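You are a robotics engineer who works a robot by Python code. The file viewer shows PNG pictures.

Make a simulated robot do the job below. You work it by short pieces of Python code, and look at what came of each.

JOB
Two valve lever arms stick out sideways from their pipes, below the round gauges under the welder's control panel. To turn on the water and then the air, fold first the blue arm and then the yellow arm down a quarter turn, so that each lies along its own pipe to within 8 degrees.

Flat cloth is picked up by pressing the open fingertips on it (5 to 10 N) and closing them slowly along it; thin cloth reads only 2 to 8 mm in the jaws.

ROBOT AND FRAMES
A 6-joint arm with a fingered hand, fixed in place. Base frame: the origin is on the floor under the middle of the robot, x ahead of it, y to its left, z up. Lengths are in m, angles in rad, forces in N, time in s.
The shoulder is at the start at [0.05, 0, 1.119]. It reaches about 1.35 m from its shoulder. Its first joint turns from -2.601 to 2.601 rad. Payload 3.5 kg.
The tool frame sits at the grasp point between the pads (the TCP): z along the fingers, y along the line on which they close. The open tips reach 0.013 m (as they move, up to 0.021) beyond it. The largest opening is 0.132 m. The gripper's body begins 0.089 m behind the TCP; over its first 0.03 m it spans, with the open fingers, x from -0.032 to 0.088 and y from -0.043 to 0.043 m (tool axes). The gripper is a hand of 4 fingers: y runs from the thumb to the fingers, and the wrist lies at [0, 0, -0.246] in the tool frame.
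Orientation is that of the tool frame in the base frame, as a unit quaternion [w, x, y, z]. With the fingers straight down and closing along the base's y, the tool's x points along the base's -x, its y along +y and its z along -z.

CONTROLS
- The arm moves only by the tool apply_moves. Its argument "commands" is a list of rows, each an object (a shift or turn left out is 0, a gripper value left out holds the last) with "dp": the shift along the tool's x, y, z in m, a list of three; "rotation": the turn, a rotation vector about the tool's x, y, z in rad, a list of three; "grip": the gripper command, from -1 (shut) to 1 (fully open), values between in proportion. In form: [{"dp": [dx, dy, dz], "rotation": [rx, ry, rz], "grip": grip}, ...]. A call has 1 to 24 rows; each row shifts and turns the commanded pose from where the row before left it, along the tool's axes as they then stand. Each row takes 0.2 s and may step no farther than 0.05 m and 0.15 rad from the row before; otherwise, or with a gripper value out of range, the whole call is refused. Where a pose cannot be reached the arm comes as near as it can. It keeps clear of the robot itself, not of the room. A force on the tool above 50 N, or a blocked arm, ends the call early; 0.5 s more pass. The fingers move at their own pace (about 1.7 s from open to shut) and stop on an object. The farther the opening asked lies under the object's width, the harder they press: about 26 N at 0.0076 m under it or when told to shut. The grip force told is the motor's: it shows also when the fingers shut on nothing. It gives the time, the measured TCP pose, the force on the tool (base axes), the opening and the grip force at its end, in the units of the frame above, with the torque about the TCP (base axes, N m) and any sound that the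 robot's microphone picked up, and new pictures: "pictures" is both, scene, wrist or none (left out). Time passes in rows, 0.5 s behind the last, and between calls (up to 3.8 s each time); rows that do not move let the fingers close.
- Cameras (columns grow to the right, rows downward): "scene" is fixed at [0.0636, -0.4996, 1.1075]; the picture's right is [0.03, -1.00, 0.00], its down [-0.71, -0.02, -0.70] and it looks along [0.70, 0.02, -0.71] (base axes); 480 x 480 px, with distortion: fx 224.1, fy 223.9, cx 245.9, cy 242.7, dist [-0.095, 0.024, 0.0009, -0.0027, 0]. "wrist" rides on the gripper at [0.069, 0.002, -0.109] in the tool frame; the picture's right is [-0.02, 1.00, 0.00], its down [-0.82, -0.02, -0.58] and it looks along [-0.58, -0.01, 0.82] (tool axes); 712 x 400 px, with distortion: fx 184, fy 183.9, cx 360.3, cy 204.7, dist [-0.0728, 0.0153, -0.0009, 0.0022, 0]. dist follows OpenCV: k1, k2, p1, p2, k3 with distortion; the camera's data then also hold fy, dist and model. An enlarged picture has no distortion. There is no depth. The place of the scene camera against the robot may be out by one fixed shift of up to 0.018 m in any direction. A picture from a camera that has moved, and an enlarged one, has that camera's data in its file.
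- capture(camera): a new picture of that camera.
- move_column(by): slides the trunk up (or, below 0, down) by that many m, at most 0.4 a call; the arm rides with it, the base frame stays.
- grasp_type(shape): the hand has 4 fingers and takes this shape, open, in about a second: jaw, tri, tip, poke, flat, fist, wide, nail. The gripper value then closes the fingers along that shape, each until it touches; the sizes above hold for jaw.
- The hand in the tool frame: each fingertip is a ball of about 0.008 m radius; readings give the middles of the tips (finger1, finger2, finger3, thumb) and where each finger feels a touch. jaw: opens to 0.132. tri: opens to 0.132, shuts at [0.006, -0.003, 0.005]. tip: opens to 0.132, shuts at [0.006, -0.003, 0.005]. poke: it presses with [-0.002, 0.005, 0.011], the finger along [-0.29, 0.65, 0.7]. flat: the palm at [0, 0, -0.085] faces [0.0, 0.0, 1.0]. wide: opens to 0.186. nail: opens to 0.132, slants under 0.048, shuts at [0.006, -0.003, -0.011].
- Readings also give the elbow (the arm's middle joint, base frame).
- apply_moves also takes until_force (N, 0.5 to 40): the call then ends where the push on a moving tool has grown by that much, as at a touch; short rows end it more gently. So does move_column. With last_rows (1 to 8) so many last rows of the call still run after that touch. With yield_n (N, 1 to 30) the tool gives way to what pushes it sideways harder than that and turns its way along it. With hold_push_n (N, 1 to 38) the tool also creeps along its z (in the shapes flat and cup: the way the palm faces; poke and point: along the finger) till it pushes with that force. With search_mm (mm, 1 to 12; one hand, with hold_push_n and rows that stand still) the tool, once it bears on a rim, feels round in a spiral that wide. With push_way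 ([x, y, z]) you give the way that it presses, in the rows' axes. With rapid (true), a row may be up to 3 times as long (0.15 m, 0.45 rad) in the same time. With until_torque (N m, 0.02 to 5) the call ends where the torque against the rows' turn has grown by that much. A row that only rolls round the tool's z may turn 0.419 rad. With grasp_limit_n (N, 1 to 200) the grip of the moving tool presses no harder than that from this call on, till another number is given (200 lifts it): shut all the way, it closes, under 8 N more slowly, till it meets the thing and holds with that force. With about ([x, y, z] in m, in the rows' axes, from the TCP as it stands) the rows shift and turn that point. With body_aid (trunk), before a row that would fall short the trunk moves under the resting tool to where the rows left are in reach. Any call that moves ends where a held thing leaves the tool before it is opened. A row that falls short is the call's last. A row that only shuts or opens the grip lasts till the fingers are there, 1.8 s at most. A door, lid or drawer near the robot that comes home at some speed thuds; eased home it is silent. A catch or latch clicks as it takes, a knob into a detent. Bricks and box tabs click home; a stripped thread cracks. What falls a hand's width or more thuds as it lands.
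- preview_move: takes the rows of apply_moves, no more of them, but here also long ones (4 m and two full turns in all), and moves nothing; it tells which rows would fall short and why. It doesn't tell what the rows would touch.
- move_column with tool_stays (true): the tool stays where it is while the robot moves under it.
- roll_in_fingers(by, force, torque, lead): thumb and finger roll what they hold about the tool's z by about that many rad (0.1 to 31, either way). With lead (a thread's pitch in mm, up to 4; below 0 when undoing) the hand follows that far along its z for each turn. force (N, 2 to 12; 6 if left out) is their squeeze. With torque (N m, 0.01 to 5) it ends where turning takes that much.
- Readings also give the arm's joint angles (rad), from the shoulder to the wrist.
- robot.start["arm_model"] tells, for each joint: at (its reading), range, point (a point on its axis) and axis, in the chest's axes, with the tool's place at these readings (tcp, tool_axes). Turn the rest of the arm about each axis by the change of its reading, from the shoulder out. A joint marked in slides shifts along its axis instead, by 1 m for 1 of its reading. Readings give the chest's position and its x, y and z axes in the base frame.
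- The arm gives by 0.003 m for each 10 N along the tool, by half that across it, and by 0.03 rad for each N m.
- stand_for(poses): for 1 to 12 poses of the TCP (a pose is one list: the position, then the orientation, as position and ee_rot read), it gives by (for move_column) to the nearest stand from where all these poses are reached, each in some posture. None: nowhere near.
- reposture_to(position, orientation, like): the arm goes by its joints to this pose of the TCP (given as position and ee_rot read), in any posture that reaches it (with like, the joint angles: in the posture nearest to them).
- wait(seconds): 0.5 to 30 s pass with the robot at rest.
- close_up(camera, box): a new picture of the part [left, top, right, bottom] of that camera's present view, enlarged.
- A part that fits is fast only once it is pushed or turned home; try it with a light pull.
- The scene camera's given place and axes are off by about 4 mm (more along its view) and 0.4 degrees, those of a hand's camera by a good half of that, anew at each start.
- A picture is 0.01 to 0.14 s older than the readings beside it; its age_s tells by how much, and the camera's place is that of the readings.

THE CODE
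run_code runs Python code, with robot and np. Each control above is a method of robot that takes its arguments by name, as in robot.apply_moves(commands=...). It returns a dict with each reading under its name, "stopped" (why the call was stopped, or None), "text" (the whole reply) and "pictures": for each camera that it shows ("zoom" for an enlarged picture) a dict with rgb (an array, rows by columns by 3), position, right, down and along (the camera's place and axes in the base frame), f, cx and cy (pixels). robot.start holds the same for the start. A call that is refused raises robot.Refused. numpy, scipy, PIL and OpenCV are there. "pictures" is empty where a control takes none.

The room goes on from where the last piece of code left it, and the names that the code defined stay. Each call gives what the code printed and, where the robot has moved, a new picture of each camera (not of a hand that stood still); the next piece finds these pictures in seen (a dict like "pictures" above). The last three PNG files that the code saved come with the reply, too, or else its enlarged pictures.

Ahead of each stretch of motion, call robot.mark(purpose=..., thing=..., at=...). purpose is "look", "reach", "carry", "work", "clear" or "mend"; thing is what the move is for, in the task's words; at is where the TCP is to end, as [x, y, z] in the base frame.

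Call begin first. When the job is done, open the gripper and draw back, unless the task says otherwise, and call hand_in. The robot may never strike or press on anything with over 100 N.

Request:
begin()

```text
The code runs in /workdir/runs/start0.
t: 0.0
position: [0.4555, -0.4677, 0.8723]
ee_rot: [0.001, 0.0, 1.0, 0.001]
contact_force: [0.8, 0.0, -0.1]
moment: [-0.01, 0.0, 0.02]
width: 0.132
finger_force: 0.0
shape: jaw
fingertips: [[0.0177, 0.0742, 0.0056], [-0.018, 0.0746, 0.0051], [-0.0178, -0.0739, 0.005], [0.0175, -0.0745, 0.0053]]
joint angles: [0.855, 0.0, 0.07, 0.07, 0.0, -1.569, -2.428]
elbow: [0.3938, -0.3905, 1.1184]
trunk travel left (down, up): [-0.784, 0.186]
chest position: [0.0003, 0.0, 1.119]
chest axes: [[1.0, 0.0002, 0.0], [-0.0002, 1.0, 0.0], [0.0, 0.0, 1.0]]
at 0 s; pictures: scene, wrist
```

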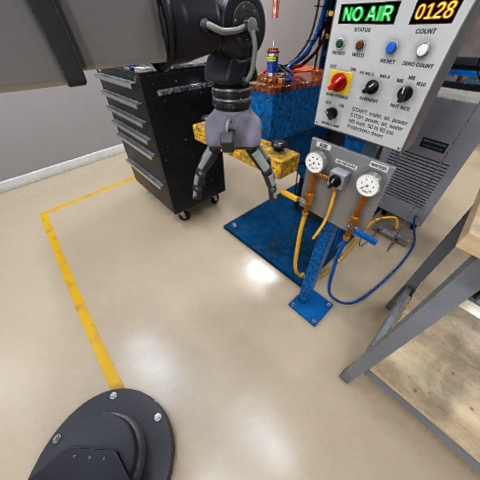

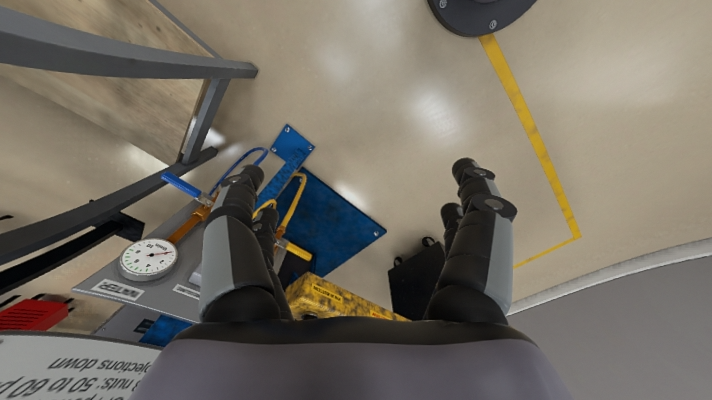

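```python
import json
from PIL import Image
print(robot.start.keys())
print(robot.start['arm_model'])
for k,v in robot.start['pictures'].items():
    print(k,{a:b for a,b in v.items() if a!='rgb'})
z1=robot.close_up(camera='scene',box=[270,130,400,260])
print(z1['text'])
Z1=z1['pictures']['zoom']
print({a:b for a,b in Z1.items() if a!='rgb'},Z1['rgb'].shape)
z2=robot.close_up(camera='wrist',box=[100,130,340,310])
Z2=z2['pictures']['zoom']
print({a:b for a,b in Z2.items() if a!='rgb'},Z2['rgb'].shape)
```

```text
dict_keys(['stopped', 'text', 't', 'position', 'ee_rot', 'contact_force', 'moment', 'width', 'finger_force', 'shape', 'fingertips', 'joint angles', 'elbow', 'trunk travel left (down, up)', 'chest position', 'chest axes', 'pictures', 'arm_model'])
{'at': [0.85573, 0.0, 0.06946, 0.06946, 0.00035, -1.5694, -2.42705], 'range': [[-2.56563, 2.56563], [0.0, 0.0], [0.0, 0.31416], [0.0, 0.31416], [-2.86234, 2.86234], [-2.00713, 2.00713], [-3.00197, 3.00197]], 'point': [[0.05, 0.0, -0.11], [0.05, 0.0, 0.0], [0.3315, -0.3242, 0.0], [0.3902, -0.3917, 0.0], [0.3902, -0.3917, 0.0], [0.4557, -0.4673, 0.0], [0.4558, -0.4673, -0.065]], 'axis': [[0.0, 0.0, -1.0], [0.0, 0.0, 0.0], [0.6556, -0.7551, 0.0], [0.6556, -0.7551, 0.0], [0.6556, -0.7551, 0.0], [-0.7551, -0.6556, -0.0004], [0.0012, -0.0007, -1.0]], 'slides': [False, False, True, True, False, False, False], 'tcp': [0.456, -0.4674, -0.2463], 'tool_axes': [[-1.0, -0.0005, -0.0012], [-0.0005, 1.0, -0.0007], [0.0012, -0.0007, -1.0]]}
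scene {'position': array([ 0.0636, -0.4996,  1.1075]), 'right': array([ 0.0298, -0.9996,  0.    ]), 'down': array([-0.7091, -0.0211, -0.7048]), 'along': array([ 0.7045,  0.021 , -0.7094]), 'f': 224.1, 'cx': 245.9, 'cy': 242.7, 'fy': 223.9, 'dist': array([-0.095 ,  0.024 ,  0.0009, -0.0027,  0.    ]), 'model': 'radial', 'age_s': 0.027}
wrist {'position': array([ 0.3874, -0.4667,  0.98  ]), 'right': array([ 0.024 ,  0.9997, -0.0019]), 'down': array([ 0.8152, -0.0185,  0.579 ]), 'along': array([ 0.5787, -0.0154, -0.8153]), 'f': 184.0, 'cx': 360.3, 'cy': 204.7, 'fy': 183.9, 'dist': array([-0.0728,  0.0153, -0.0009,  0.0022,  0.    ]), 'model': 'radial', 'age_s': 0.041}
3.39 times; it has an f, cx and cy of its own
{'position': array([ 0.0636, -0.4996,  1.1075]), 'right': array([ 0.0298, -0.9996,  0.    ]), 'down': array([-0.7091, -0.0211, -0.7048]), 'along': array([ 0.7045,  0.021 , -0.7094]), 'f': 759.4, 'cx': -82.1, 'cy': 414.6, 'age_s': 0.027} (480, 480, 3)
{'position': array([ 0.3874, -0.4667,  0.98  ]), 'right': array([ 0.024 ,  0.9997, -0.0019]), 'down': array([ 0.8152, -0.0185,  0.579 ]), 'along': array([ 0.5787, -0.0154, -0.8153]), 'f': 369.1, 'cx': 665.5, 'cy': 163.9, 'age_s': 0.041} (398, 712, 3)
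at 0 s; pictures: 002_zoom.png, 003_zoom.png
```

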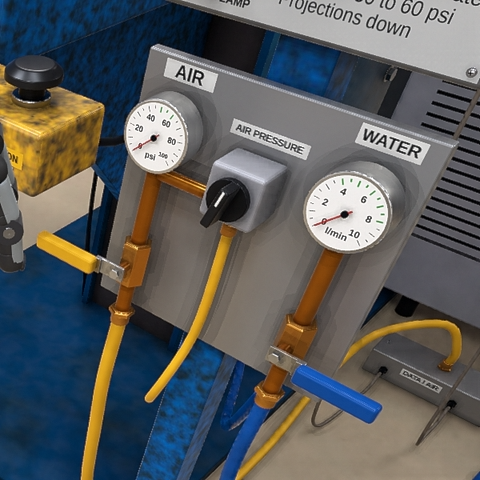

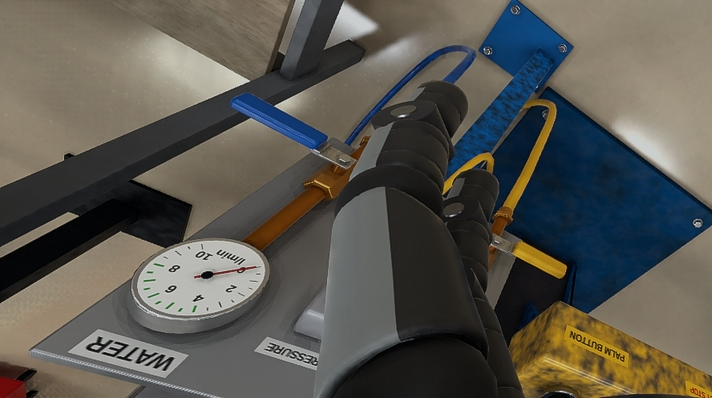

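```python
def cu(cam,box):
    z=robot.close_up(camera=cam,box=box)
    Z=z['pictures']['zoom']
    print(z['text'],{a:b for a,b in Z.items() if a in('f','cx','cy')},Z['rgb'].shape)
    return Z
SB=cu('scene',[320,195,390,265])
SY=cu('scene',[265,165,335,235])
WB=cu('wrist',[145,160,245,230])
```

```text
6.30 times; it has an f, cx and cy of its own {'f': 1411.8, 'cx': -473.3, 'cy': 324.6} (480, 480, 3)
6.60 times; it has an f, cx and cy of its own {'f': 1478.4, 'cx': -126.3, 'cy': 529.7} (480, 480, 3)
5.20 times; it has an f, cx and cy of its own {'f': 956.5, 'cx': 1279.2, 'cy': 252.5} (398, 712, 3)
at 0 s; pictures: 004_zoom.png, 005_zoom.png, 006_zoom.png
```

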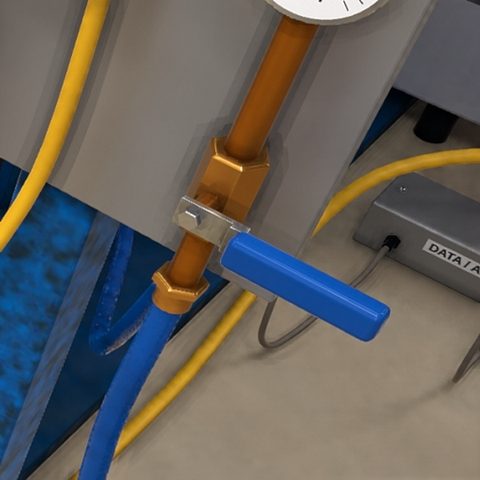

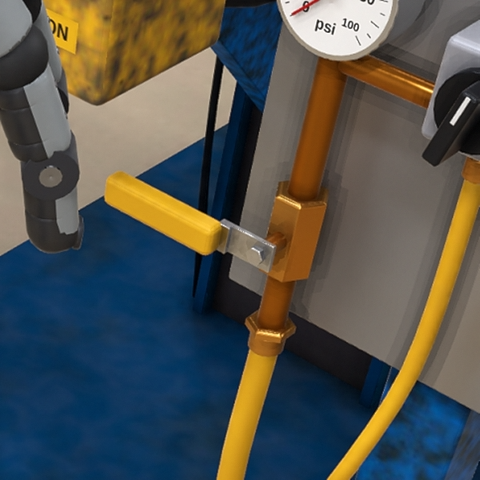

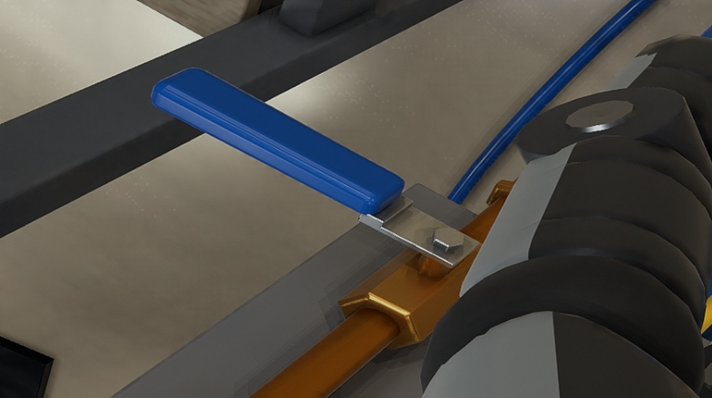

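```python
WY=cu('wrist',[235,215,335,285])
SO=cu('scene',[180,60,480,360])
WO=cu('wrist',[0,0,440,400])
```

```text
5.35 times; it has an f, cx and cy of its own {'f': 984.5, 'cx': 776.9, 'cy': -55.2} (398, 712, 3)
1.44 times; it has an f, cx and cy of its own {'f': 322.6, 'cx': 101.7, 'cy': 293.3} (480, 480, 3)
0.90 times; it has an f, cx and cy of its own {'f': 166.5, 'cx': 397.6, 'cy': 202.7} (398, 712, 3)
at 0 s; pictures: 007_zoom.png, 008_zoom.png, 009_zoom.png
```

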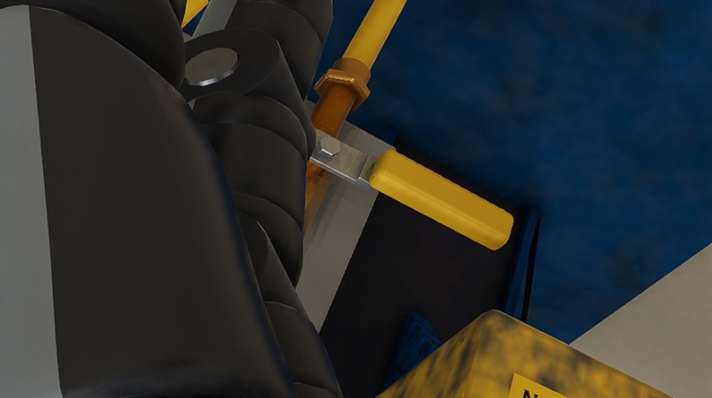

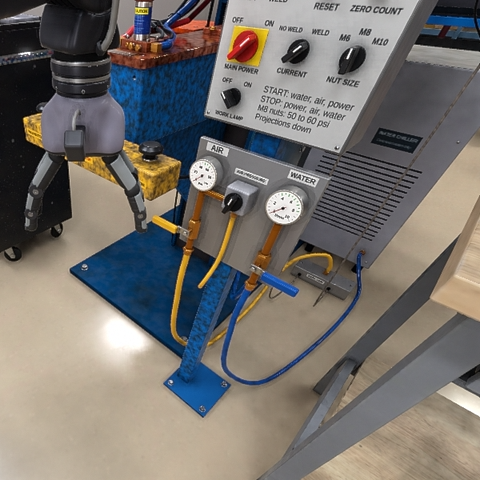

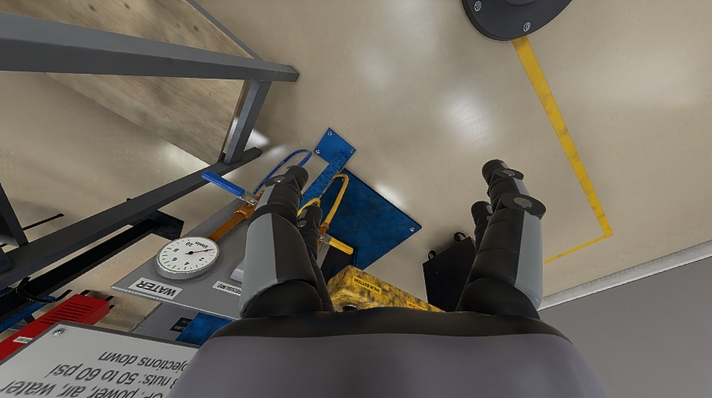

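```python
def ray(Z,u,v):
    d=np.array(Z['along'])+np.array(Z['right'])*(u-Z['cx'])/Z['f']+np.array(Z['down'])*(v-Z['cy'])/Z['f']
    return np.array(Z['position'],float),d/np.linalg.norm(d)
def tri(*obs):
    A=np.zeros((3,3));b=np.zeros(3)
    rs=[ray(*o) for o in obs]
    for p,d in rs:
        M=np.eye(3)-np.outer(d,d);A+=M;b+=M@p
    X=np.linalg.solve(A,b)
    return X,[round(float(np.linalg.norm(np.cross(X-p,d))),4) for p,d in rs]
def proj(Z,X):
    d=np.array(X)-Z['position'];z=d@Z['along']
    return np.array([Z['cx']+Z['f']*(d@Z['right'])/z,Z['cy']+Z['f']*(d@Z['down'])/z])
np.set_printoptions(precision=4,suppress=True)
print('blue bolt',tri((SB,192,217),(WB,449,237)))
print('blue tip',tri((SB,378,323),(WB,172,82)))
print('blue root',tri((SB,230,252),(WB,388,195)))
print('yel bolt',tri((SY,257,255),(WY,329,146)))
print('yel tip',tri((SY,110,190),(WY,505,230)))
print('yel root',tri((SY,212,239),(WY,380,168)))
print('water gauge',tri((Z1,344,214),(Z2,207,275)))
print('plate TR',tri((Z1,457,141),(Z2,30,352)))
print('yel nut',tri((SY,270,328),(WY,343,83)))
print('foot bolts',tri((SO,202,409),(Z2,515,10)),tri((SO,168,382),(Z2,562,47)),tri((SO,226,385),(Z2,488,50)))
```

```text
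blue bolt (array([ 0.6001, -0.8117,  0.6551]), [0.0026, 0.0026])
blue tip (array([ 0.5278, -0.8736,  0.657 ]), [0.0036, 0.0036])
blue root (array([ 0.5793, -0.8254,  0.653 ]), [0.0043, 0.0043])
yel bolt (array([ 0.7263, -0.6847,  0.6559]), [0.0026, 0.0026])
yel tip (array([ 0.7887, -0.6127,  0.6554]), [0.0032, 0.0032])
yel root (array([ 0.7392, -0.6628,  0.6575]), [0.0033, 0.0033])
water gauge (array([ 0.6087, -0.8201,  0.7977]), [0.0036, 0.0036])
plate TR (array([ 0.612 , -0.8798,  0.8555]), [0.0023, 0.0023])
yel nut (array([ 0.7453, -0.7063,  0.5931]), [0.0022, 0.0022])
foot bolts (array([ 0.6003, -0.8507, -0.0109]), [0.0055, 0.0055]) (array([ 0.6831, -0.7346,  0.0293]), [0.0082, 0.0082]) (array([ 0.7078, -0.964 , -0.0302]), [0.0015, 0.0015])
at 0 s; pictures: none, as the robot has not moved
```

```python
from scipy.spatial.transform import Rotation as Rot
def Rq(q): return Rot.from_quat([q[1],q[2],q[3],q[0]]).as_matrix()
def qR(R):
    q=Rot.from_matrix(R).as_quat(); return [float(q[3]),float(q[0]),float(q[1]),float(q[2])]
S0=robot.start
SH=cu('scene',[180,100,310,230])
WP=cu('wrist',[260,240,420,330])
WC=cu('wrist',[0,250,240,400])
R0=Rq(S0['ee_rot']);p0=np.array(S0['position'])
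for t in S0['fingertips']:
    X=p0+R0@np.array(t); print(X,proj(SH,X),proj(Z2,X))
```

```text
3.50 times; it has an f, cx and cy of its own {'f': 783.9, 'cx': 241.5, 'cy': 524.5} (480, 480, 3)
4.08 times; it has an f, cx and cy of its own {'f': 751.4, 'cx': 447.1, 'cy': -144.8} (398, 712, 3)
2.38 times; it has an f, cx and cy of its own {'f': 437.2, 'cx': 953.2, 'cy': -112.3} (398, 712, 3)
[ 0.4378 -0.3935  0.8668] [ 71.0809 348.6251] [894.3771  84.7757]
[ 0.4735 -0.3931  0.8674] [ 81.3541 314.3497] [864.7916 173.4383]
[ 0.4733 -0.5416  0.8672] [334.1893 318.7598] [477.9304 179.6648]
[ 0.438  -0.5422  0.8668] [338.6328 352.827 ] [442.8403  95.0931]
at 0 s; pictures: 010_zoom.png, 011_zoom.png, 012_zoom.png
```

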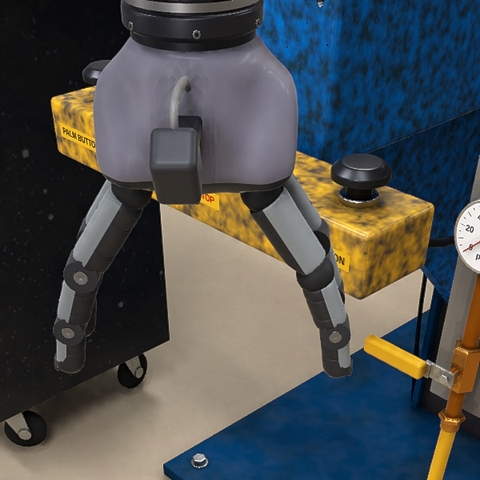

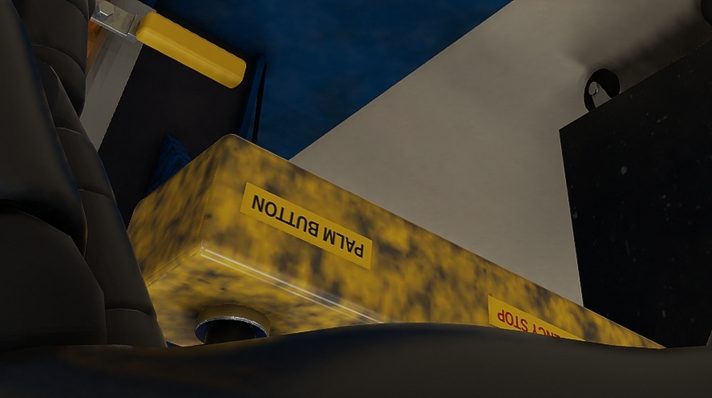

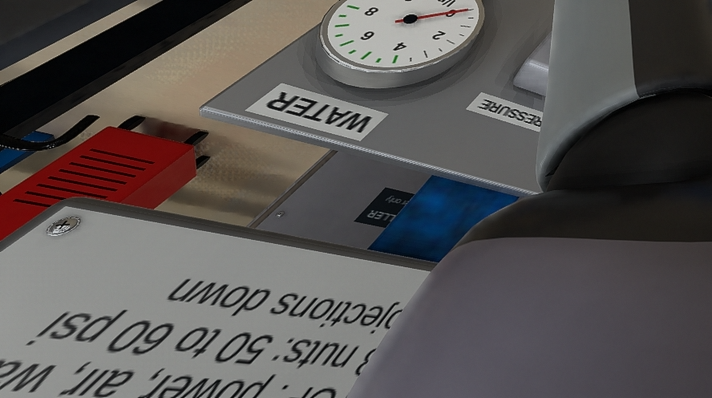

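```python
shift=-0.0055*np.array(SH['down'])
def sh(Z): 
    Z=dict(Z);Z['position']=np.array(Z['position'])+shift;return Z
e=np.array([0.705,0.709,0]);e/=np.linalg.norm(e);n=np.array([-e[1],e[0],0]);up=np.array([0,0,1.])
Bb,_=tri((sh(SB),192,217),(WB,449,237))
def pl(X): 
    d=X-Bb; return np.array([d@e,d@n,X[2]])
for nm,o in dict(bb=((SB,192,217),(WB,449,237)),bt=((SB,378,323),(WB,172,82)),yb=((SY,257,255),(WY,329,146)),yt=((SY,110,190),(WY,505,230)),
   gauge=((Z1,344,214),(Z2,207,275)),plateTR=((Z1,457,141),(Z2,30,352)),ynut=((SY,270,328),(WY,343,83)),
   palm_bot=((SH,360,298),(WP,232,135)),palm_top=((SH,368,238),(WP,203,250)),ctl_screw=((Z1,472,72),(WC,63,226))).items():
    X,r=tri((sh(o[0][0]),)+o[0][1:],o[1]);print(nm,X,r,pl(X))
def rows_to(p,R,p1,R1,N,grip=None):
    rv=Rot.from_matrix(R.T@R1).as_rotvec()/N
    rows=[];Rc=R.copy()
    for i in range(N):
        r={'dp':(Rc.T@(p1-p)/N).tolist(),'rotation':rv.tolist()}
        if grip is not None:r['grip']=grip
        rows.append(r);Rc=Rc@Rot.from_rotvec(rv).as_matrix()
    return rows
def Rtool(x,z):
    z=z/np.linalg.norm(z);x=x-z*(x@z);x/=np.linalg.norm(x);return np.column_stack([x,np.cross(z,x),z])
Rb=Rtool(e,-n)
pb=Bb-0.062*e+0.10*n
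print(pb,qR(Rb))
r=robot.preview_move(commands=rows_to(p0,R0,pb,Rb,20));print(r['text'])
print(robot.stand_for(poses=[list(pb)+qR(Rb)])['text'])
```

```text
bb [ 0.5975 -0.8072  0.662 ] [0.0004, 0.0004] [0.    0.    0.662]
bt [ 0.5267 -0.869   0.6631] [0.0014, 0.0014] [-0.0938  0.0066  0.6631]
yb [ 0.7187 -0.6804  0.6655] [0.0004, 0.0004] [0.1754 0.0034 0.6655]
yt [ 0.7758 -0.6089  0.6679] [0.0011, 0.0011] [0.2664 0.0134 0.6679]
gauge [ 0.6074 -0.817   0.8017] [0.0011, 0.0011] [ 0.0001 -0.0139  0.8017]
plateTR [ 0.6114 -0.877   0.8587] [0.0002, 0.0002] [-0.0397 -0.0591  0.8587]
ynut [ 0.737  -0.7015  0.6042] [0.0002, 0.0002] [ 0.1733 -0.0245  0.6042]
palm_bot [ 0.7384 -0.5905  0.7399] [0.0002, 0.0002] [0.2531 0.0529 0.7399]
palm_top [ 0.7473 -0.5927  0.7952] [0.0009, 0.0009] [0.2578 0.045  0.7952]
ctl_screw [ 0.6084 -0.8605  0.9099] [0.0009, 0.0009] [-0.0301 -0.0453  0.9099]
[ 0.4828 -0.7807  0.662 ] [0.65289808888086, 0.65289808888086, 0.2715217956918387, 0.2715217956918387]
would fall short: row 1, 2, 3, 4, 5, 6, 7, 8, 9, 10, 11, 12, 13, 14, 15, 16, 17, 18, 19, 20 (row 1: the arm can't take that pose from this posture; short by 0.017 m and 0.105 rad; no clear posture reaches the last pose from here; with body_aid the robot looks for a place from which the rows are in reach)
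fingertips at the last pose, as now bent (base frame): [[0.5, -0.771, 0.737], [0.474, -0.797, 0.737], [0.474, -0.797, 0.589], [0.5, -0.772, 0.589]]
by: None
at 0 s; pictures: scene, wrist
```

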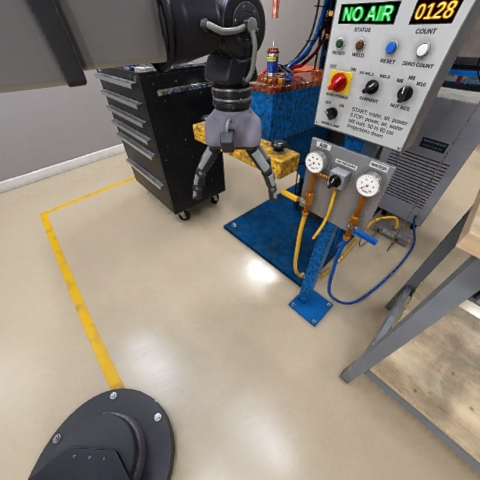

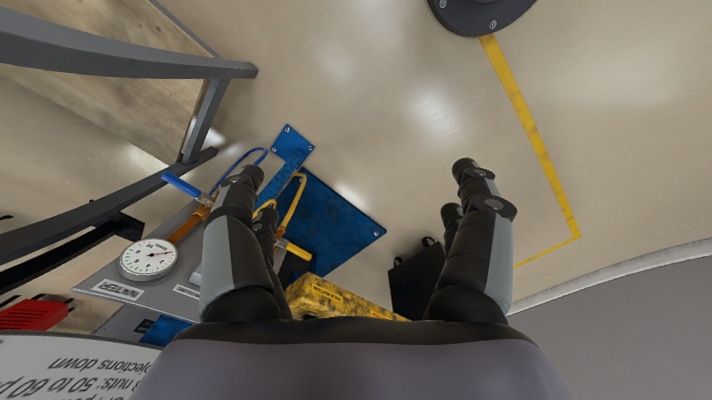

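```python
def pv(rows):
    r=robot.preview_move(commands=rows);return r['text'].split('\nfingertips')[0]
for nm,row in dict(down2={'dp':[0,0,0.02]},down10={'dp':[0,0,0.10]},down40={'dp':[0,0,0.40]},up10={'dp':[0,0,-0.1]},x={'dp':[-0.05,0,0]},y={'dp':[0,-0.05,0]},rz={'rotation':[0,0,0.5]},rx={'rotation':[0.3,0,0]},ry={'rotation':[0,0.3,0]}).items():
    print(nm,pv([row]))
r=robot.preview_move(commands=[{'dp':[0,0,0.02]}]);print(r)
```

```text
down2 would fall short: row 1 (row 1: the arm can't take that pose from this posture; short by 0.02 m and 0.0 rad; no clear posture reaches the last pose from here; with body_aid the robot looks for a place from which the rows are in reach)
down10 would fall short: row 1 (row 1: the arm can't take that pose from this posture; short by 0.1 m and 0.0 rad; the last pose is in reach with the trunk moved by -0.1 m; with body_aid the robot looks for a place from which the rows are in reach)
down40 would fall short: row 1 (row 1: the arm can't take that pose from this posture; short by 0.4 m and 0.0 rad; the last pose is in reach with the trunk moved by -0.4 m; with body_aid the robot looks for a place from which the rows are in reach)
up10 would fall short: row 1 (row 1: the arm can't take that pose from this posture; short by 0.1 m and 0.0 rad; the last pose is in reach with the trunk moved by 0.1 m; with body_aid the robot looks for a place from which the rows are in reach)
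x every row is in reach
y every row is in reach
rz every row is in reach
rx would fall short: row 1 (row 1: the arm can't take that pose from this posture; short by 0.002 m and 0.157 rad; no clear posture reaches the last pose from here; it does with the tool turned by [0.262, 0.0, 0.0] rad about the base axes; with body_aid the robot looks for a place from which the rows are in reach)
ry would fall short: row 1 (row 1: the arm can't take that pose from this posture; short by 0.002 m and 0.157 rad; no clear posture reaches the last pose from here; it does with the tool turned by [0.0, -0.262, 0.0] rad about the base axes; with body_aid the robot looks for a place from which the rows are in reach)
{'stopped': None, 'text': "would fall short: row 1 (row 1: the arm can't take that pose from this posture; short by 0.02 m and 0.0 rad; no clear posture reaches the last pose from here; with body_aid the robot looks for a place from which the rows are in reach)\nfingertips at the last pose, as now bent (base frame): [[0.438, -0.393, 0.847], [0.474, -0.393, 0.847], [0.474, -0.541, 0.847], [0.438, -0.541, 0.847]]", 'would fall short': "row 1 (row 1: the arm can't take that pose from this posture; short by 0.02 m and 0.0 rad; no clear posture reaches the last pose from here; with body_aid the robot looks for a place from which the rows are in reach)", 'fingertips at the last pose, as now bent (base frame)': [[0.438, -0.393, 0.847], [0.474, -0.393, 0.847], [0.474, -0.541, 0.847], [0.438, -0.541, 0.847]], 'pictures': {}}
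at 0 s; pictures: scene, wrist
```

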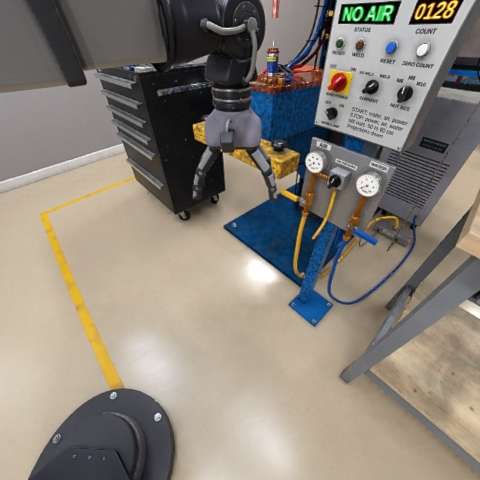

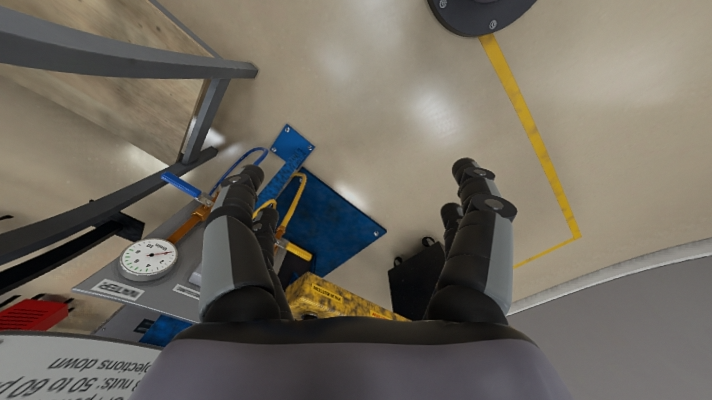

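```python
import cv2
def und(P,u,v):
    K=np.array([[P['f'],0,P['cx']],[0,P['fy'],P['cy']],[0,0,1]])
    x=cv2.undistortPointsIter(np.array([[[u,v]]],float),K,np.array(P['dist']),None,None,(3,100,1e-9))[0,0]
    return (P,P['cx']+P['f']*x[0],P['cy']+P['f']*x[1])
PS=sh(S0['pictures']['scene']);PW=S0['pictures']['wrist']
def atz(o,z):
    p,d=ray(*o);return p+d*(z-p[2])/d[2]
print('leg foot',atz(und(PS,345,378),0),atz(und(PW,255,70),0))
print('far leg foot',atz(und(PS,390,308),0),atz(und(PW,215,152),0))
for z in (0.75,0.8,0.85,0.9,0.95): print('corner',atz(und(PS,458,245),z))
# near leg: line from the planes of both views
def plane(o1,o2):
    p,d1=ray(*o1);_,d2=ray(*o2);N=np.cross(d1,d2);return p,N/np.linalg.norm(N)
p1,N1=plane(und(PS,345,376),und(PS,470,282));p2,N2=plane(und(PW,250,70),und(PW,20,47))
for z in (0,0.3,0.6,0.7,0.85):
    print(z,np.linalg.solve(np.array([N1,N2,[0,0,1]]),[N1@p1,N2@p2,z]))
# kinematic model
def fk(q1,rad,q5,q6,q7,h):
    a=np.array([np.cos(-q1),np.sin(-q1),0]);l=np.cross(up,a)
    W=np.array([0.05,0,h])+rad*a
    R=np.column_stack([l,up,a])   # x left,y up,z radial
    R=R@Rot.from_euler('z',q5).as_matrix()@Rot.from_euler('x',-q6).as_matrix()@Rot.from_euler('z',q7).as_matrix()
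    return W+0.2463*R[:,2],R,W
j=S0['joint angles']
print(fk(j[0],0.4793+j[2]+j[3],j[4],j[5],j[6],1.119),p0,R0)
def ik(p,R,q5ref=0):
    W=p-0.2463*R[:,2];d=W[:2]-[0.05,0];q1=-np.arctan2(d[1],d[0]);rad=np.linalg.norm(d)
    a=np.array([np.cos(-q1),np.sin(-q1),0]);l=np.cross(up,a)
    M=np.column_stack([l,up,a]).T@R
    A,B,C=Rot.from_matrix(M).as_euler('ZXZ')
    wrap=lambda x:(x+np.pi)%(2*np.pi)-np.pi
    s=[(A,-B,C),(wrap(A+np.pi),B,wrap(C+np.pi))]
    s=min(s,key=lambda t:abs(t[0]-q5ref))
    return np.array([q1,rad,*s,W[2]])
print(ik(p0,R0))
```

```text
leg foot [ 0.3239 -0.9411  0.    ] [ 0.334  -0.9401  0.    ]
far leg foot [ 0.6776 -1.2953  0.    ] [ 0.698  -1.3032  0.    ]
corner [ 0.4347 -1.0089  0.75  ]
corner [ 0.3839 -0.9384  0.8   ]
corner [ 0.3331 -0.8679  0.85  ]
corner [ 0.2823 -0.7974  0.9   ]
corner [ 0.2315 -0.727   0.95  ]
0 [ 0.334  -0.9464  0.    ]
0.3 [ 0.336  -0.9629  0.3   ]
0.6 [ 0.3379 -0.9795  0.6   ]
0.7 [ 0.3385 -0.985   0.7   ]
0.85 [ 0.3395 -0.9932  0.85  ]
(array([ 0.4567, -0.4676,  0.8727]), array([[-1.    , -0.0022,  0.0012],
       [-0.0022,  1.    , -0.0014],
       [-0.0012, -0.0014, -1.    ]]), array([ 0.4564, -0.4673,  1.119 ])) [ 0.4555 -0.4677  0.8723] [[-1.    -0.     0.002]
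 [ 0.     1.     0.002]
 [-0.002  0.002 -1.   ]]
[ 0.8576  0.6191  0.0028 -1.571  -2.4284  1.1186]
at 0 s; pictures: none, as the robot has not moved
```

```python
robot.mark(purpose='reach',thing='blue valve lever arm',at=[0.555,-0.845,0.662])
r=robot.move_column(by=-0.20);print(r['text'])
c=robot.capture(camera='wrist');PW1=c['pictures']['wrist']
def projd(P,X):
    d=np.array(X)-P['position'];c=np.array([[d@P['right'],d@P['down'],d@P['along']]])
    K=np.array([[P['f'],0,P['cx']],[0,P['fy'],P['cy']],[0,0,1]])
    return cv2.projectPoints(c,np.zeros(3),np.zeros(3),K,np.array(P['dist']))[0].ravel()
Yb=np.array([0.7187,-0.6804,0.6655])
print(projd(PW1,Bb),projd(PW1,Bb-0.095*e),projd(PW1,Yb),projd(PW1,Yb+0.095*e))
```

```text
t: 2.8
position: [0.4552, -0.4672, 0.6733]
ee_rot: [0.001, 0.0, 1.0, 0.001]
contact_force: [-0.4, -0.1, 0.7]
moment: [-0.03, 0.02, -0.01]
width: 0.132
finger_force: 0.1
shape: jaw
fingertips: [[0.0177, 0.0742, 0.0056], [-0.018, 0.0746, 0.0051], [-0.0178, -0.0739, 0.005], [0.0175, -0.0745, 0.0053]]
joint angles: [0.857, 0.0, 0.07, 0.07, 0.0, -1.569, -2.428]
elbow: [0.3899, -0.3921, 0.9173]
trunk travel left (down, up): [-0.584, 0.386]
chest position: [-0.0001, -0.0003, 0.919]
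chest axes: [[1.0, 0.0, 0.0], [0.0, 1.0, 0.0], [0.0, 0.0, 1.0]]
[110.7306 286.3934] [-37.6415 259.7903] [237.908  329.0377] [287.6888 344.432 ]
at 3 s; pictures: scene, wrist
```

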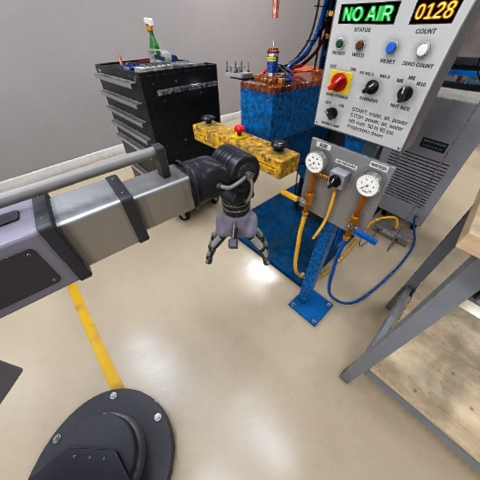

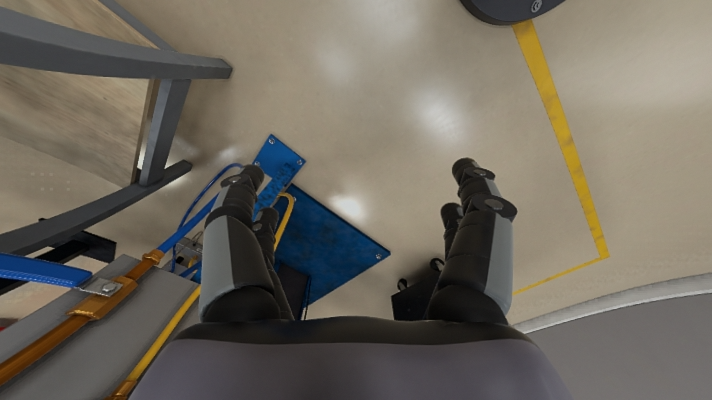

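```python
WB1=cu('wrist',[50,240,170,330])
print(proj(WB1,Bb))
SH1=cu('scene',[190,195,290,295])
R1=Rq(r['ee_rot']);p1=np.array(r['position'])
for t in r['fingertips']:
    X=p1+R1@np.array(t); print(X,proj(sh(SH1),X))
```

```text
3.97 times; it has an f, cx and cy of its own {'f': 731.3, 'cx': 1437.5, 'cy': -152.8} (398, 712, 3)
[338.4014 207.5339]
4.75 times; it has an f, cx and cy of its own {'f': 1064.9, 'cx': 267.8, 'cy': 228.9} (480, 480, 3)
[ 0.4375 -0.393   0.6678] [ 91.8582 317.4029]
[ 0.4732 -0.3926  0.6684] [100.2642 268.2832]
[ 0.473  -0.5411  0.6682] [363.1877 274.5559]
[ 0.4377 -0.5417  0.6678] [366.4352 323.4112]
at 3 s; pictures: 030_zoom.png, 031_zoom.png
```

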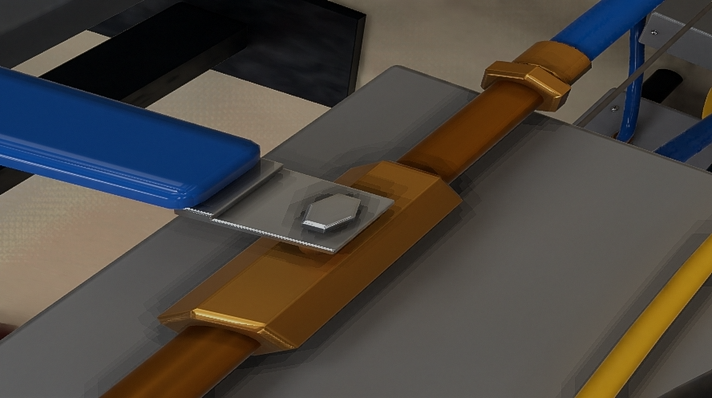

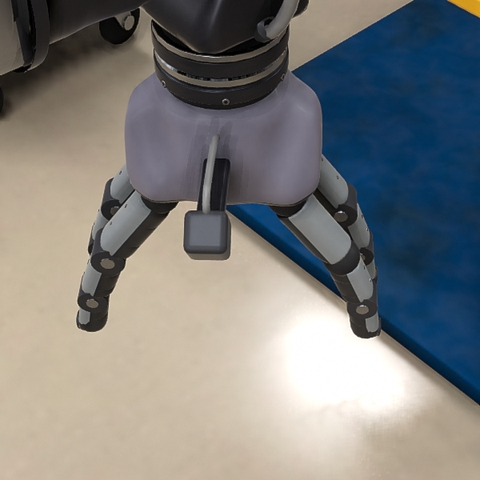

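```python
print(tri((WB1,333,209),(WB,449,237)))
print(tri((WB1,333,209),(WB,449,237),(sh(SB),192,217)))
print('nut',tri((WB1,527,86),(sh(SB),181,287)))
```

```text
(array([ 0.597 , -0.807 ,  0.6628]), [0.0003, 0.0003])
(array([ 0.5967, -0.8066,  0.6629]), [0.0003, 0.0005, 0.0005])
nut (array([ 0.6168, -0.8272,  0.6002]), [0.0026, 0.0026])
at 3 s; pictures: none, as the robot has not moved
```

```python
Bb=np.array([0.5969,-0.8068,0.6629])
r=robot.move_column(by=-0.248);print(r['text'])
def pose(r): return np.array(r['position']),Rq(r['ee_rot'])
def rows_path(p,R,poses,grips=None):
    rows=[]
    for i,(p1,R1) in enumerate(poses):
        row={'dp':(R.T@(p1-p)).tolist(),'rotation':Rot.from_matrix(R.T@R1).as_rotvec().tolist()}
        if grips is not None: row['grip']=float(grips[i] if np.ndim(grips) else grips)
        rows.append(row);p,R=p1,R1
    return rows
def mx(rows): return max(np.linalg.norm(x['dp']) for x in rows),max(np.linalg.norm(x['rotation']) for x in rows)
p,R=pose(r);qa=ik(p,R);print(qa)
T=Bb-0.061*e+0.003*n
d=T[:2]-[0.05,0];q1g=-np.arctan2(d[1],d[0]);radg=np.linalg.norm(d)-0.2463
q6g=np.arcsin((T[2]-qa[5])/0.2463)
qb=np.array([q1g,radg-0.075,0,q6g,0,qa[5]]);print(qb)
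N=24
v=np.minimum(1,np.minimum(np.arange(1,N+1),np.arange(N,0,-1))/3.0);s=np.cumsum(v)/v.sum()
poses=[fk(*(qa+(qb-qa)*t))[:2] for t in s]
rows=rows_path(p,R,poses,np.interp(s,[0,0.3,0.9,1],[1,1,-0.15,-0.15]))
print(mx(rows));print(pv(rows))
for P,_ in poses[::3]+poses[-1:]: print(P,pl(P))
```

```text
t: 5.9
position: [0.4559, -0.4673, 0.4241]
ee_rot: [0.001, 0.0, 1.0, 0.001]
contact_force: [-0.4, 0.0, -0.8]
moment: [0.02, 0.01, 0.0]
width: 0.132
finger_force: 0.1
shape: jaw
fingertips: [[0.0177, 0.0742, 0.0056], [-0.018, 0.0746, 0.0051], [-0.0178, -0.0739, 0.005], [0.0175, -0.0745, 0.0053]]
joint angles: [0.855, 0.0, 0.07, 0.07, 0.0, -1.569, -2.428]
elbow: [0.3907, -0.3921, 0.67]
trunk travel left (down, up): [-0.336, 0.634]
chest position: [0.0005, 0.0011, 0.6703]
chest axes: [[1.0, 0.0, 0.0], [0.0, 1.0, 0.0], [0.0, 0.0, 1.0]]
[ 0.8567  0.619   0.0028 -1.571  -2.4275  0.6704]
[ 1.0365  0.664   0.     -0.0305  0.      0.6704]
(np.float64(0.020058478272656506), np.float64(0.1376013248720984))
every row is in reach
[ 0.4588 -0.4733  0.4242] [0.1391 0.3331 0.4242]
[ 0.4808 -0.5215  0.4295] [0.1204 0.2835 0.4295]
[ 0.5019 -0.5755  0.4455] [0.097  0.2305 0.4455]
[ 0.5179 -0.6272  0.4714] [0.0717 0.1826 0.4714]
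[ 0.528  -0.6748  0.506 ] [0.045  0.1419 0.506 ]
[ 0.5315 -0.7166  0.5479] [0.0179 0.11   0.5479]
[ 0.5282 -0.751   0.5951] [-0.0088  0.0881  0.5951]
[ 0.5183 -0.7768  0.6457] [-0.0342  0.0769  0.6457]
[ 0.5135 -0.7833  0.6629] [-0.0421  0.0757  0.6629]
at 6 s; pictures: scene, wrist
```

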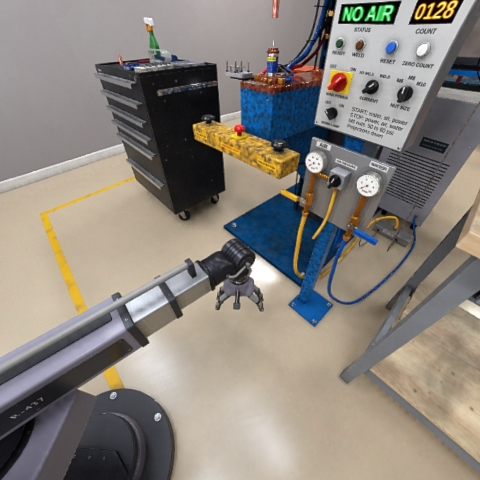

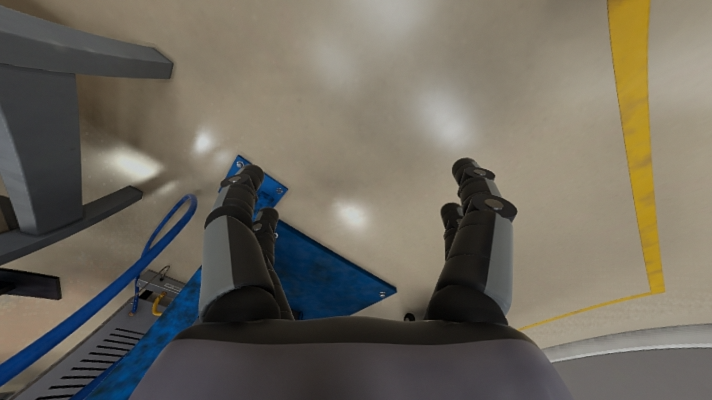

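```python
robot.mark(purpose='reach',thing='blue valve lever arm',at=T.tolist())
r=robot.apply_moves(commands=rows);print(r['text'])
pc,Rc=poses[-1]
p,R=pose(r);print(p-pc,Rot.from_matrix(Rc.T@R).as_rotvec())
```

```text
t: 11.2
position: [0.5146, -0.7827, 0.6638]
ee_rot: [0.673, 0.691, 0.192, 0.183]
contact_force: [-0.5, 0.3, -0.6]
moment: [-0.02, -0.01, 0.0]
width: 0.0554
finger_force: 0.1
shape: jaw
fingertips: [[0.0176, 0.0347, 0.0062], [-0.018, 0.035, 0.0058], [-0.0182, -0.0347, 0.0059], [0.0179, -0.0359, 0.0051]]
joint angles: [1.035, 0.0, 0.093, 0.093, 0.052, -0.028, -0.056]
elbow: [0.3365, -0.4849, 0.671]
joints allow a turn about the tool's z of: [3.491, -3.491]
trunk travel left (down, up): [-0.336, 0.634]
chest position: [0.0005, 0.0011, 0.6708]
chest axes: [[1.0, 0.0, 0.0], [0.0, 1.0, 0.0], [0.0, 0.0, 1.0]]
[0.0011 0.0006 0.0009] [-0.0025  0.0022 -0.0056]
at 11 s; pictures: scene, wrist
```

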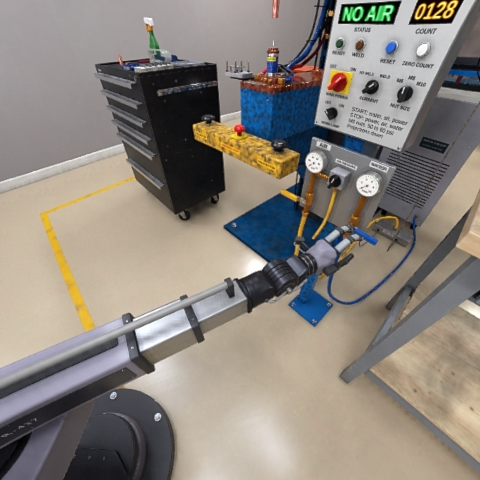

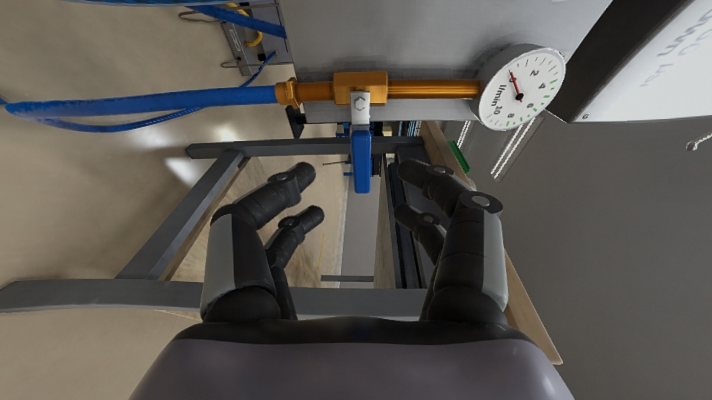

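```python
WB2=cu('wrist',[260,55,480,205])
WB3=cu('wrist',[320,75,400,135])
for nm,X in dict(b=Bb,t=Bb-0.094*e+0.0066*n).items(): print(nm,proj(WB2,X),proj(WB3,X))
WB4=cu('wrist',[430,30,600,140])
```

```text
2.49 times; it has an f, cx and cy of its own {'f': 457.5, 'cx': 331.4, 'cy': 396.6} (398, 712, 3)
6.18 times; it has an f, cx and cy of its own {'f': 1137.5, 'cx': 359.6, 'cy': 832.6} (398, 712, 3)
b [331.6124 111.0204] [360.128  122.5525]
t [336.8132 343.5919] [373.059  700.8038]
3.23 times; it has an f, cx and cy of its own {'f': 593.9, 'cx': -176.6, 'cy': 610.0} (398, 712, 3)
at 11 s; pictures: 037_zoom.png, 038_zoom.png, 039_zoom.png
```

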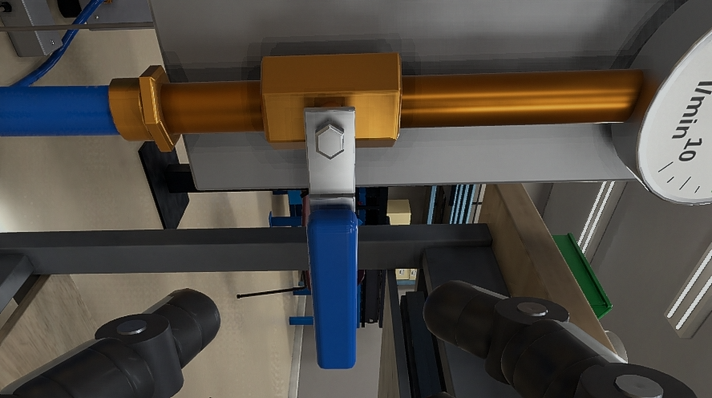

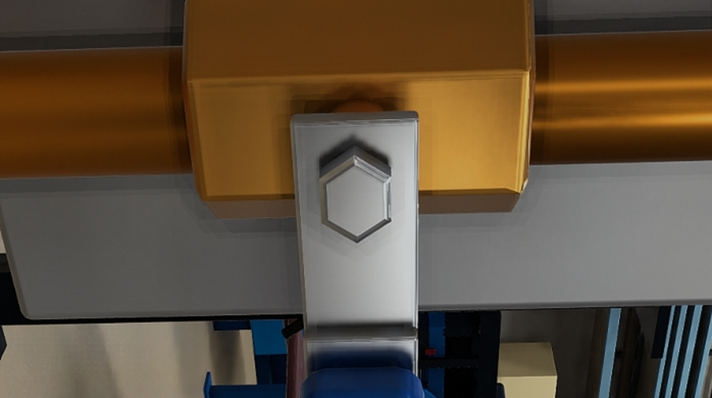

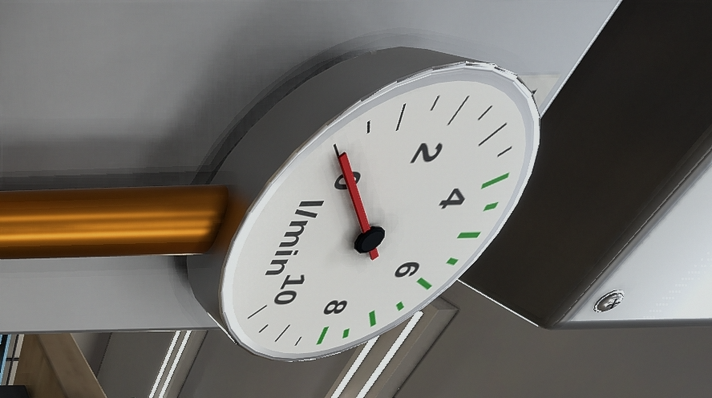

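```python
print(tri((WB1,333,209),(WB,449,237),(WB3,357,200)))
print(tri((WB1,333,209),(WB3,357,200)))
print(tri((WB,449,237),(WB3,357,200)))
print(tri((sh(SB),192,217),(WB3,357,200)))
print('tip',tri((WB,172,82),(WB2,336,362)),tri((sh(SB),378,323),(WB2,336,362)))
print('gauge',tri((Z2,207,275),(WB4,371,239)),tri((sh(Z1),344,214),(WB4,371,239)))
print('screw',tri((WC,63,226),(WB4,609,300)),tri((sh(Z1),472,72),(WB4,609,300)))
print({a:b for a,b in WB3.items() if a!='rgb'})
print({a:b for a,b in seen['wrist'].items() if a!='rgb'})
print(p+R@np.array([0.069,0.002,-0.109]),R@np.array([-0.58,-0.01,0.82]))
for t in r['fingertips']:
    X=p+R@np.array(t); print(X,proj(WB2,X))
```

```text
(array([ 0.5934, -0.8064,  0.6634]), [0.0025, 0.0033, 0.0057])
(array([ 0.588 , -0.7996,  0.6643]), [0.0039, 0.0039])
(array([ 0.5927, -0.8077,  0.6631]), [0.0044, 0.0044])
(array([ 0.5892, -0.8047,  0.6646]), [0.0033, 0.0033])
tip (array([ 0.5218, -0.8666,  0.6646]), [0.0048, 0.0048]) (array([ 0.5194, -0.8645,  0.6647]), [0.0028, 0.0028])
gauge (array([ 0.6037, -0.8175,  0.8032]), [0.0037, 0.0037]) (array([ 0.601 , -0.8157,  0.8022]), [0.0025, 0.0025])
screw (array([ 0.6035, -0.8582,  0.911 ]), [0.0034, 0.0034]) (array([ 0.6013, -0.858 ,  0.9106]), [0.0017, 0.0017])
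{'position': array([ 0.5181, -0.6553,  0.6679]), 'right': array([-0.0036, -0.0353,  0.9994]), 'down': array([-0.9969,  0.0786, -0.0009]), 'along': array([-0.0785, -0.9962, -0.0355]), 'f': 1137.5, 'cx': 359.6, 'cy': 832.6, 'age_s': 0.027}
{'position': array([ 0.5181, -0.6553,  0.6679]), 'right': array([-0.0036, -0.0353,  0.9994]), 'down': array([-0.9969,  0.0786, -0.0009]), 'along': array([-0.0785, -0.9962, -0.0355]), 'f': 184.0, 'cx': 360.3, 'cy': 204.7, 'fy': 183.9, 'dist': array([-0.0728,  0.0153, -0.0009,  0.0022,  0.    ]), 'model': 'radial', 'age_s': 0.027}
[ 0.5182 -0.6538  0.6685] [-0.0797 -1.0008 -0.0297]
[ 0.5336 -0.7798  0.6982] [461.6027 301.8103]
[ 0.5028 -0.7976  0.6987] [447.0979 409.7488]
[ 0.5013 -0.7963  0.629 ] [223.4547 414.7574]
[ 0.5319 -0.7772  0.6277] [196.3115 309.0218]
at 11 s; pictures: none, as the robot has not moved
```

```python
rB=r
SB2=cu('scene',[310,205,390,285])
WF2=cu('wrist',[270,140,450,245])
for t in r['fingertips']:
    X=p+R@np.array(t); print(X,proj(WF2,X),proj(sh(SB2),X))
WT2=cu('wrist',[315,120,410,200])
```

```text
5.56 times; it has an f, cx and cy of its own {'f': 1245.1, 'cx': -359.7, 'cy': 226.9} (480, 480, 3)
3.69 times; it has an f, cx and cy of its own {'f': 678.3, 'cx': 358.6, 'cy': 245.1} (398, 712, 3)
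[ 0.5336 -0.7798  0.6982] [551.6415 104.5626] [235.1031 159.4031]
[ 0.5028 -0.7976  0.6987] [530.1363 264.5947] [293.1558 202.7293]
[ 0.5013 -0.7963  0.629 ] [198.5579 272.0206] [241.2876 301.7943]
[ 0.5319 -0.7772  0.6277] [158.3148 115.2545] [186.3499 259.6209]
4.87 times; it has an f, cx and cy of its own {'f': 896.2, 'cx': 345.8, 'cy': 420.8} (398, 712, 3)
at 11 s; pictures: 040_zoom.png, 041_zoom.png, 042_zoom.png
```

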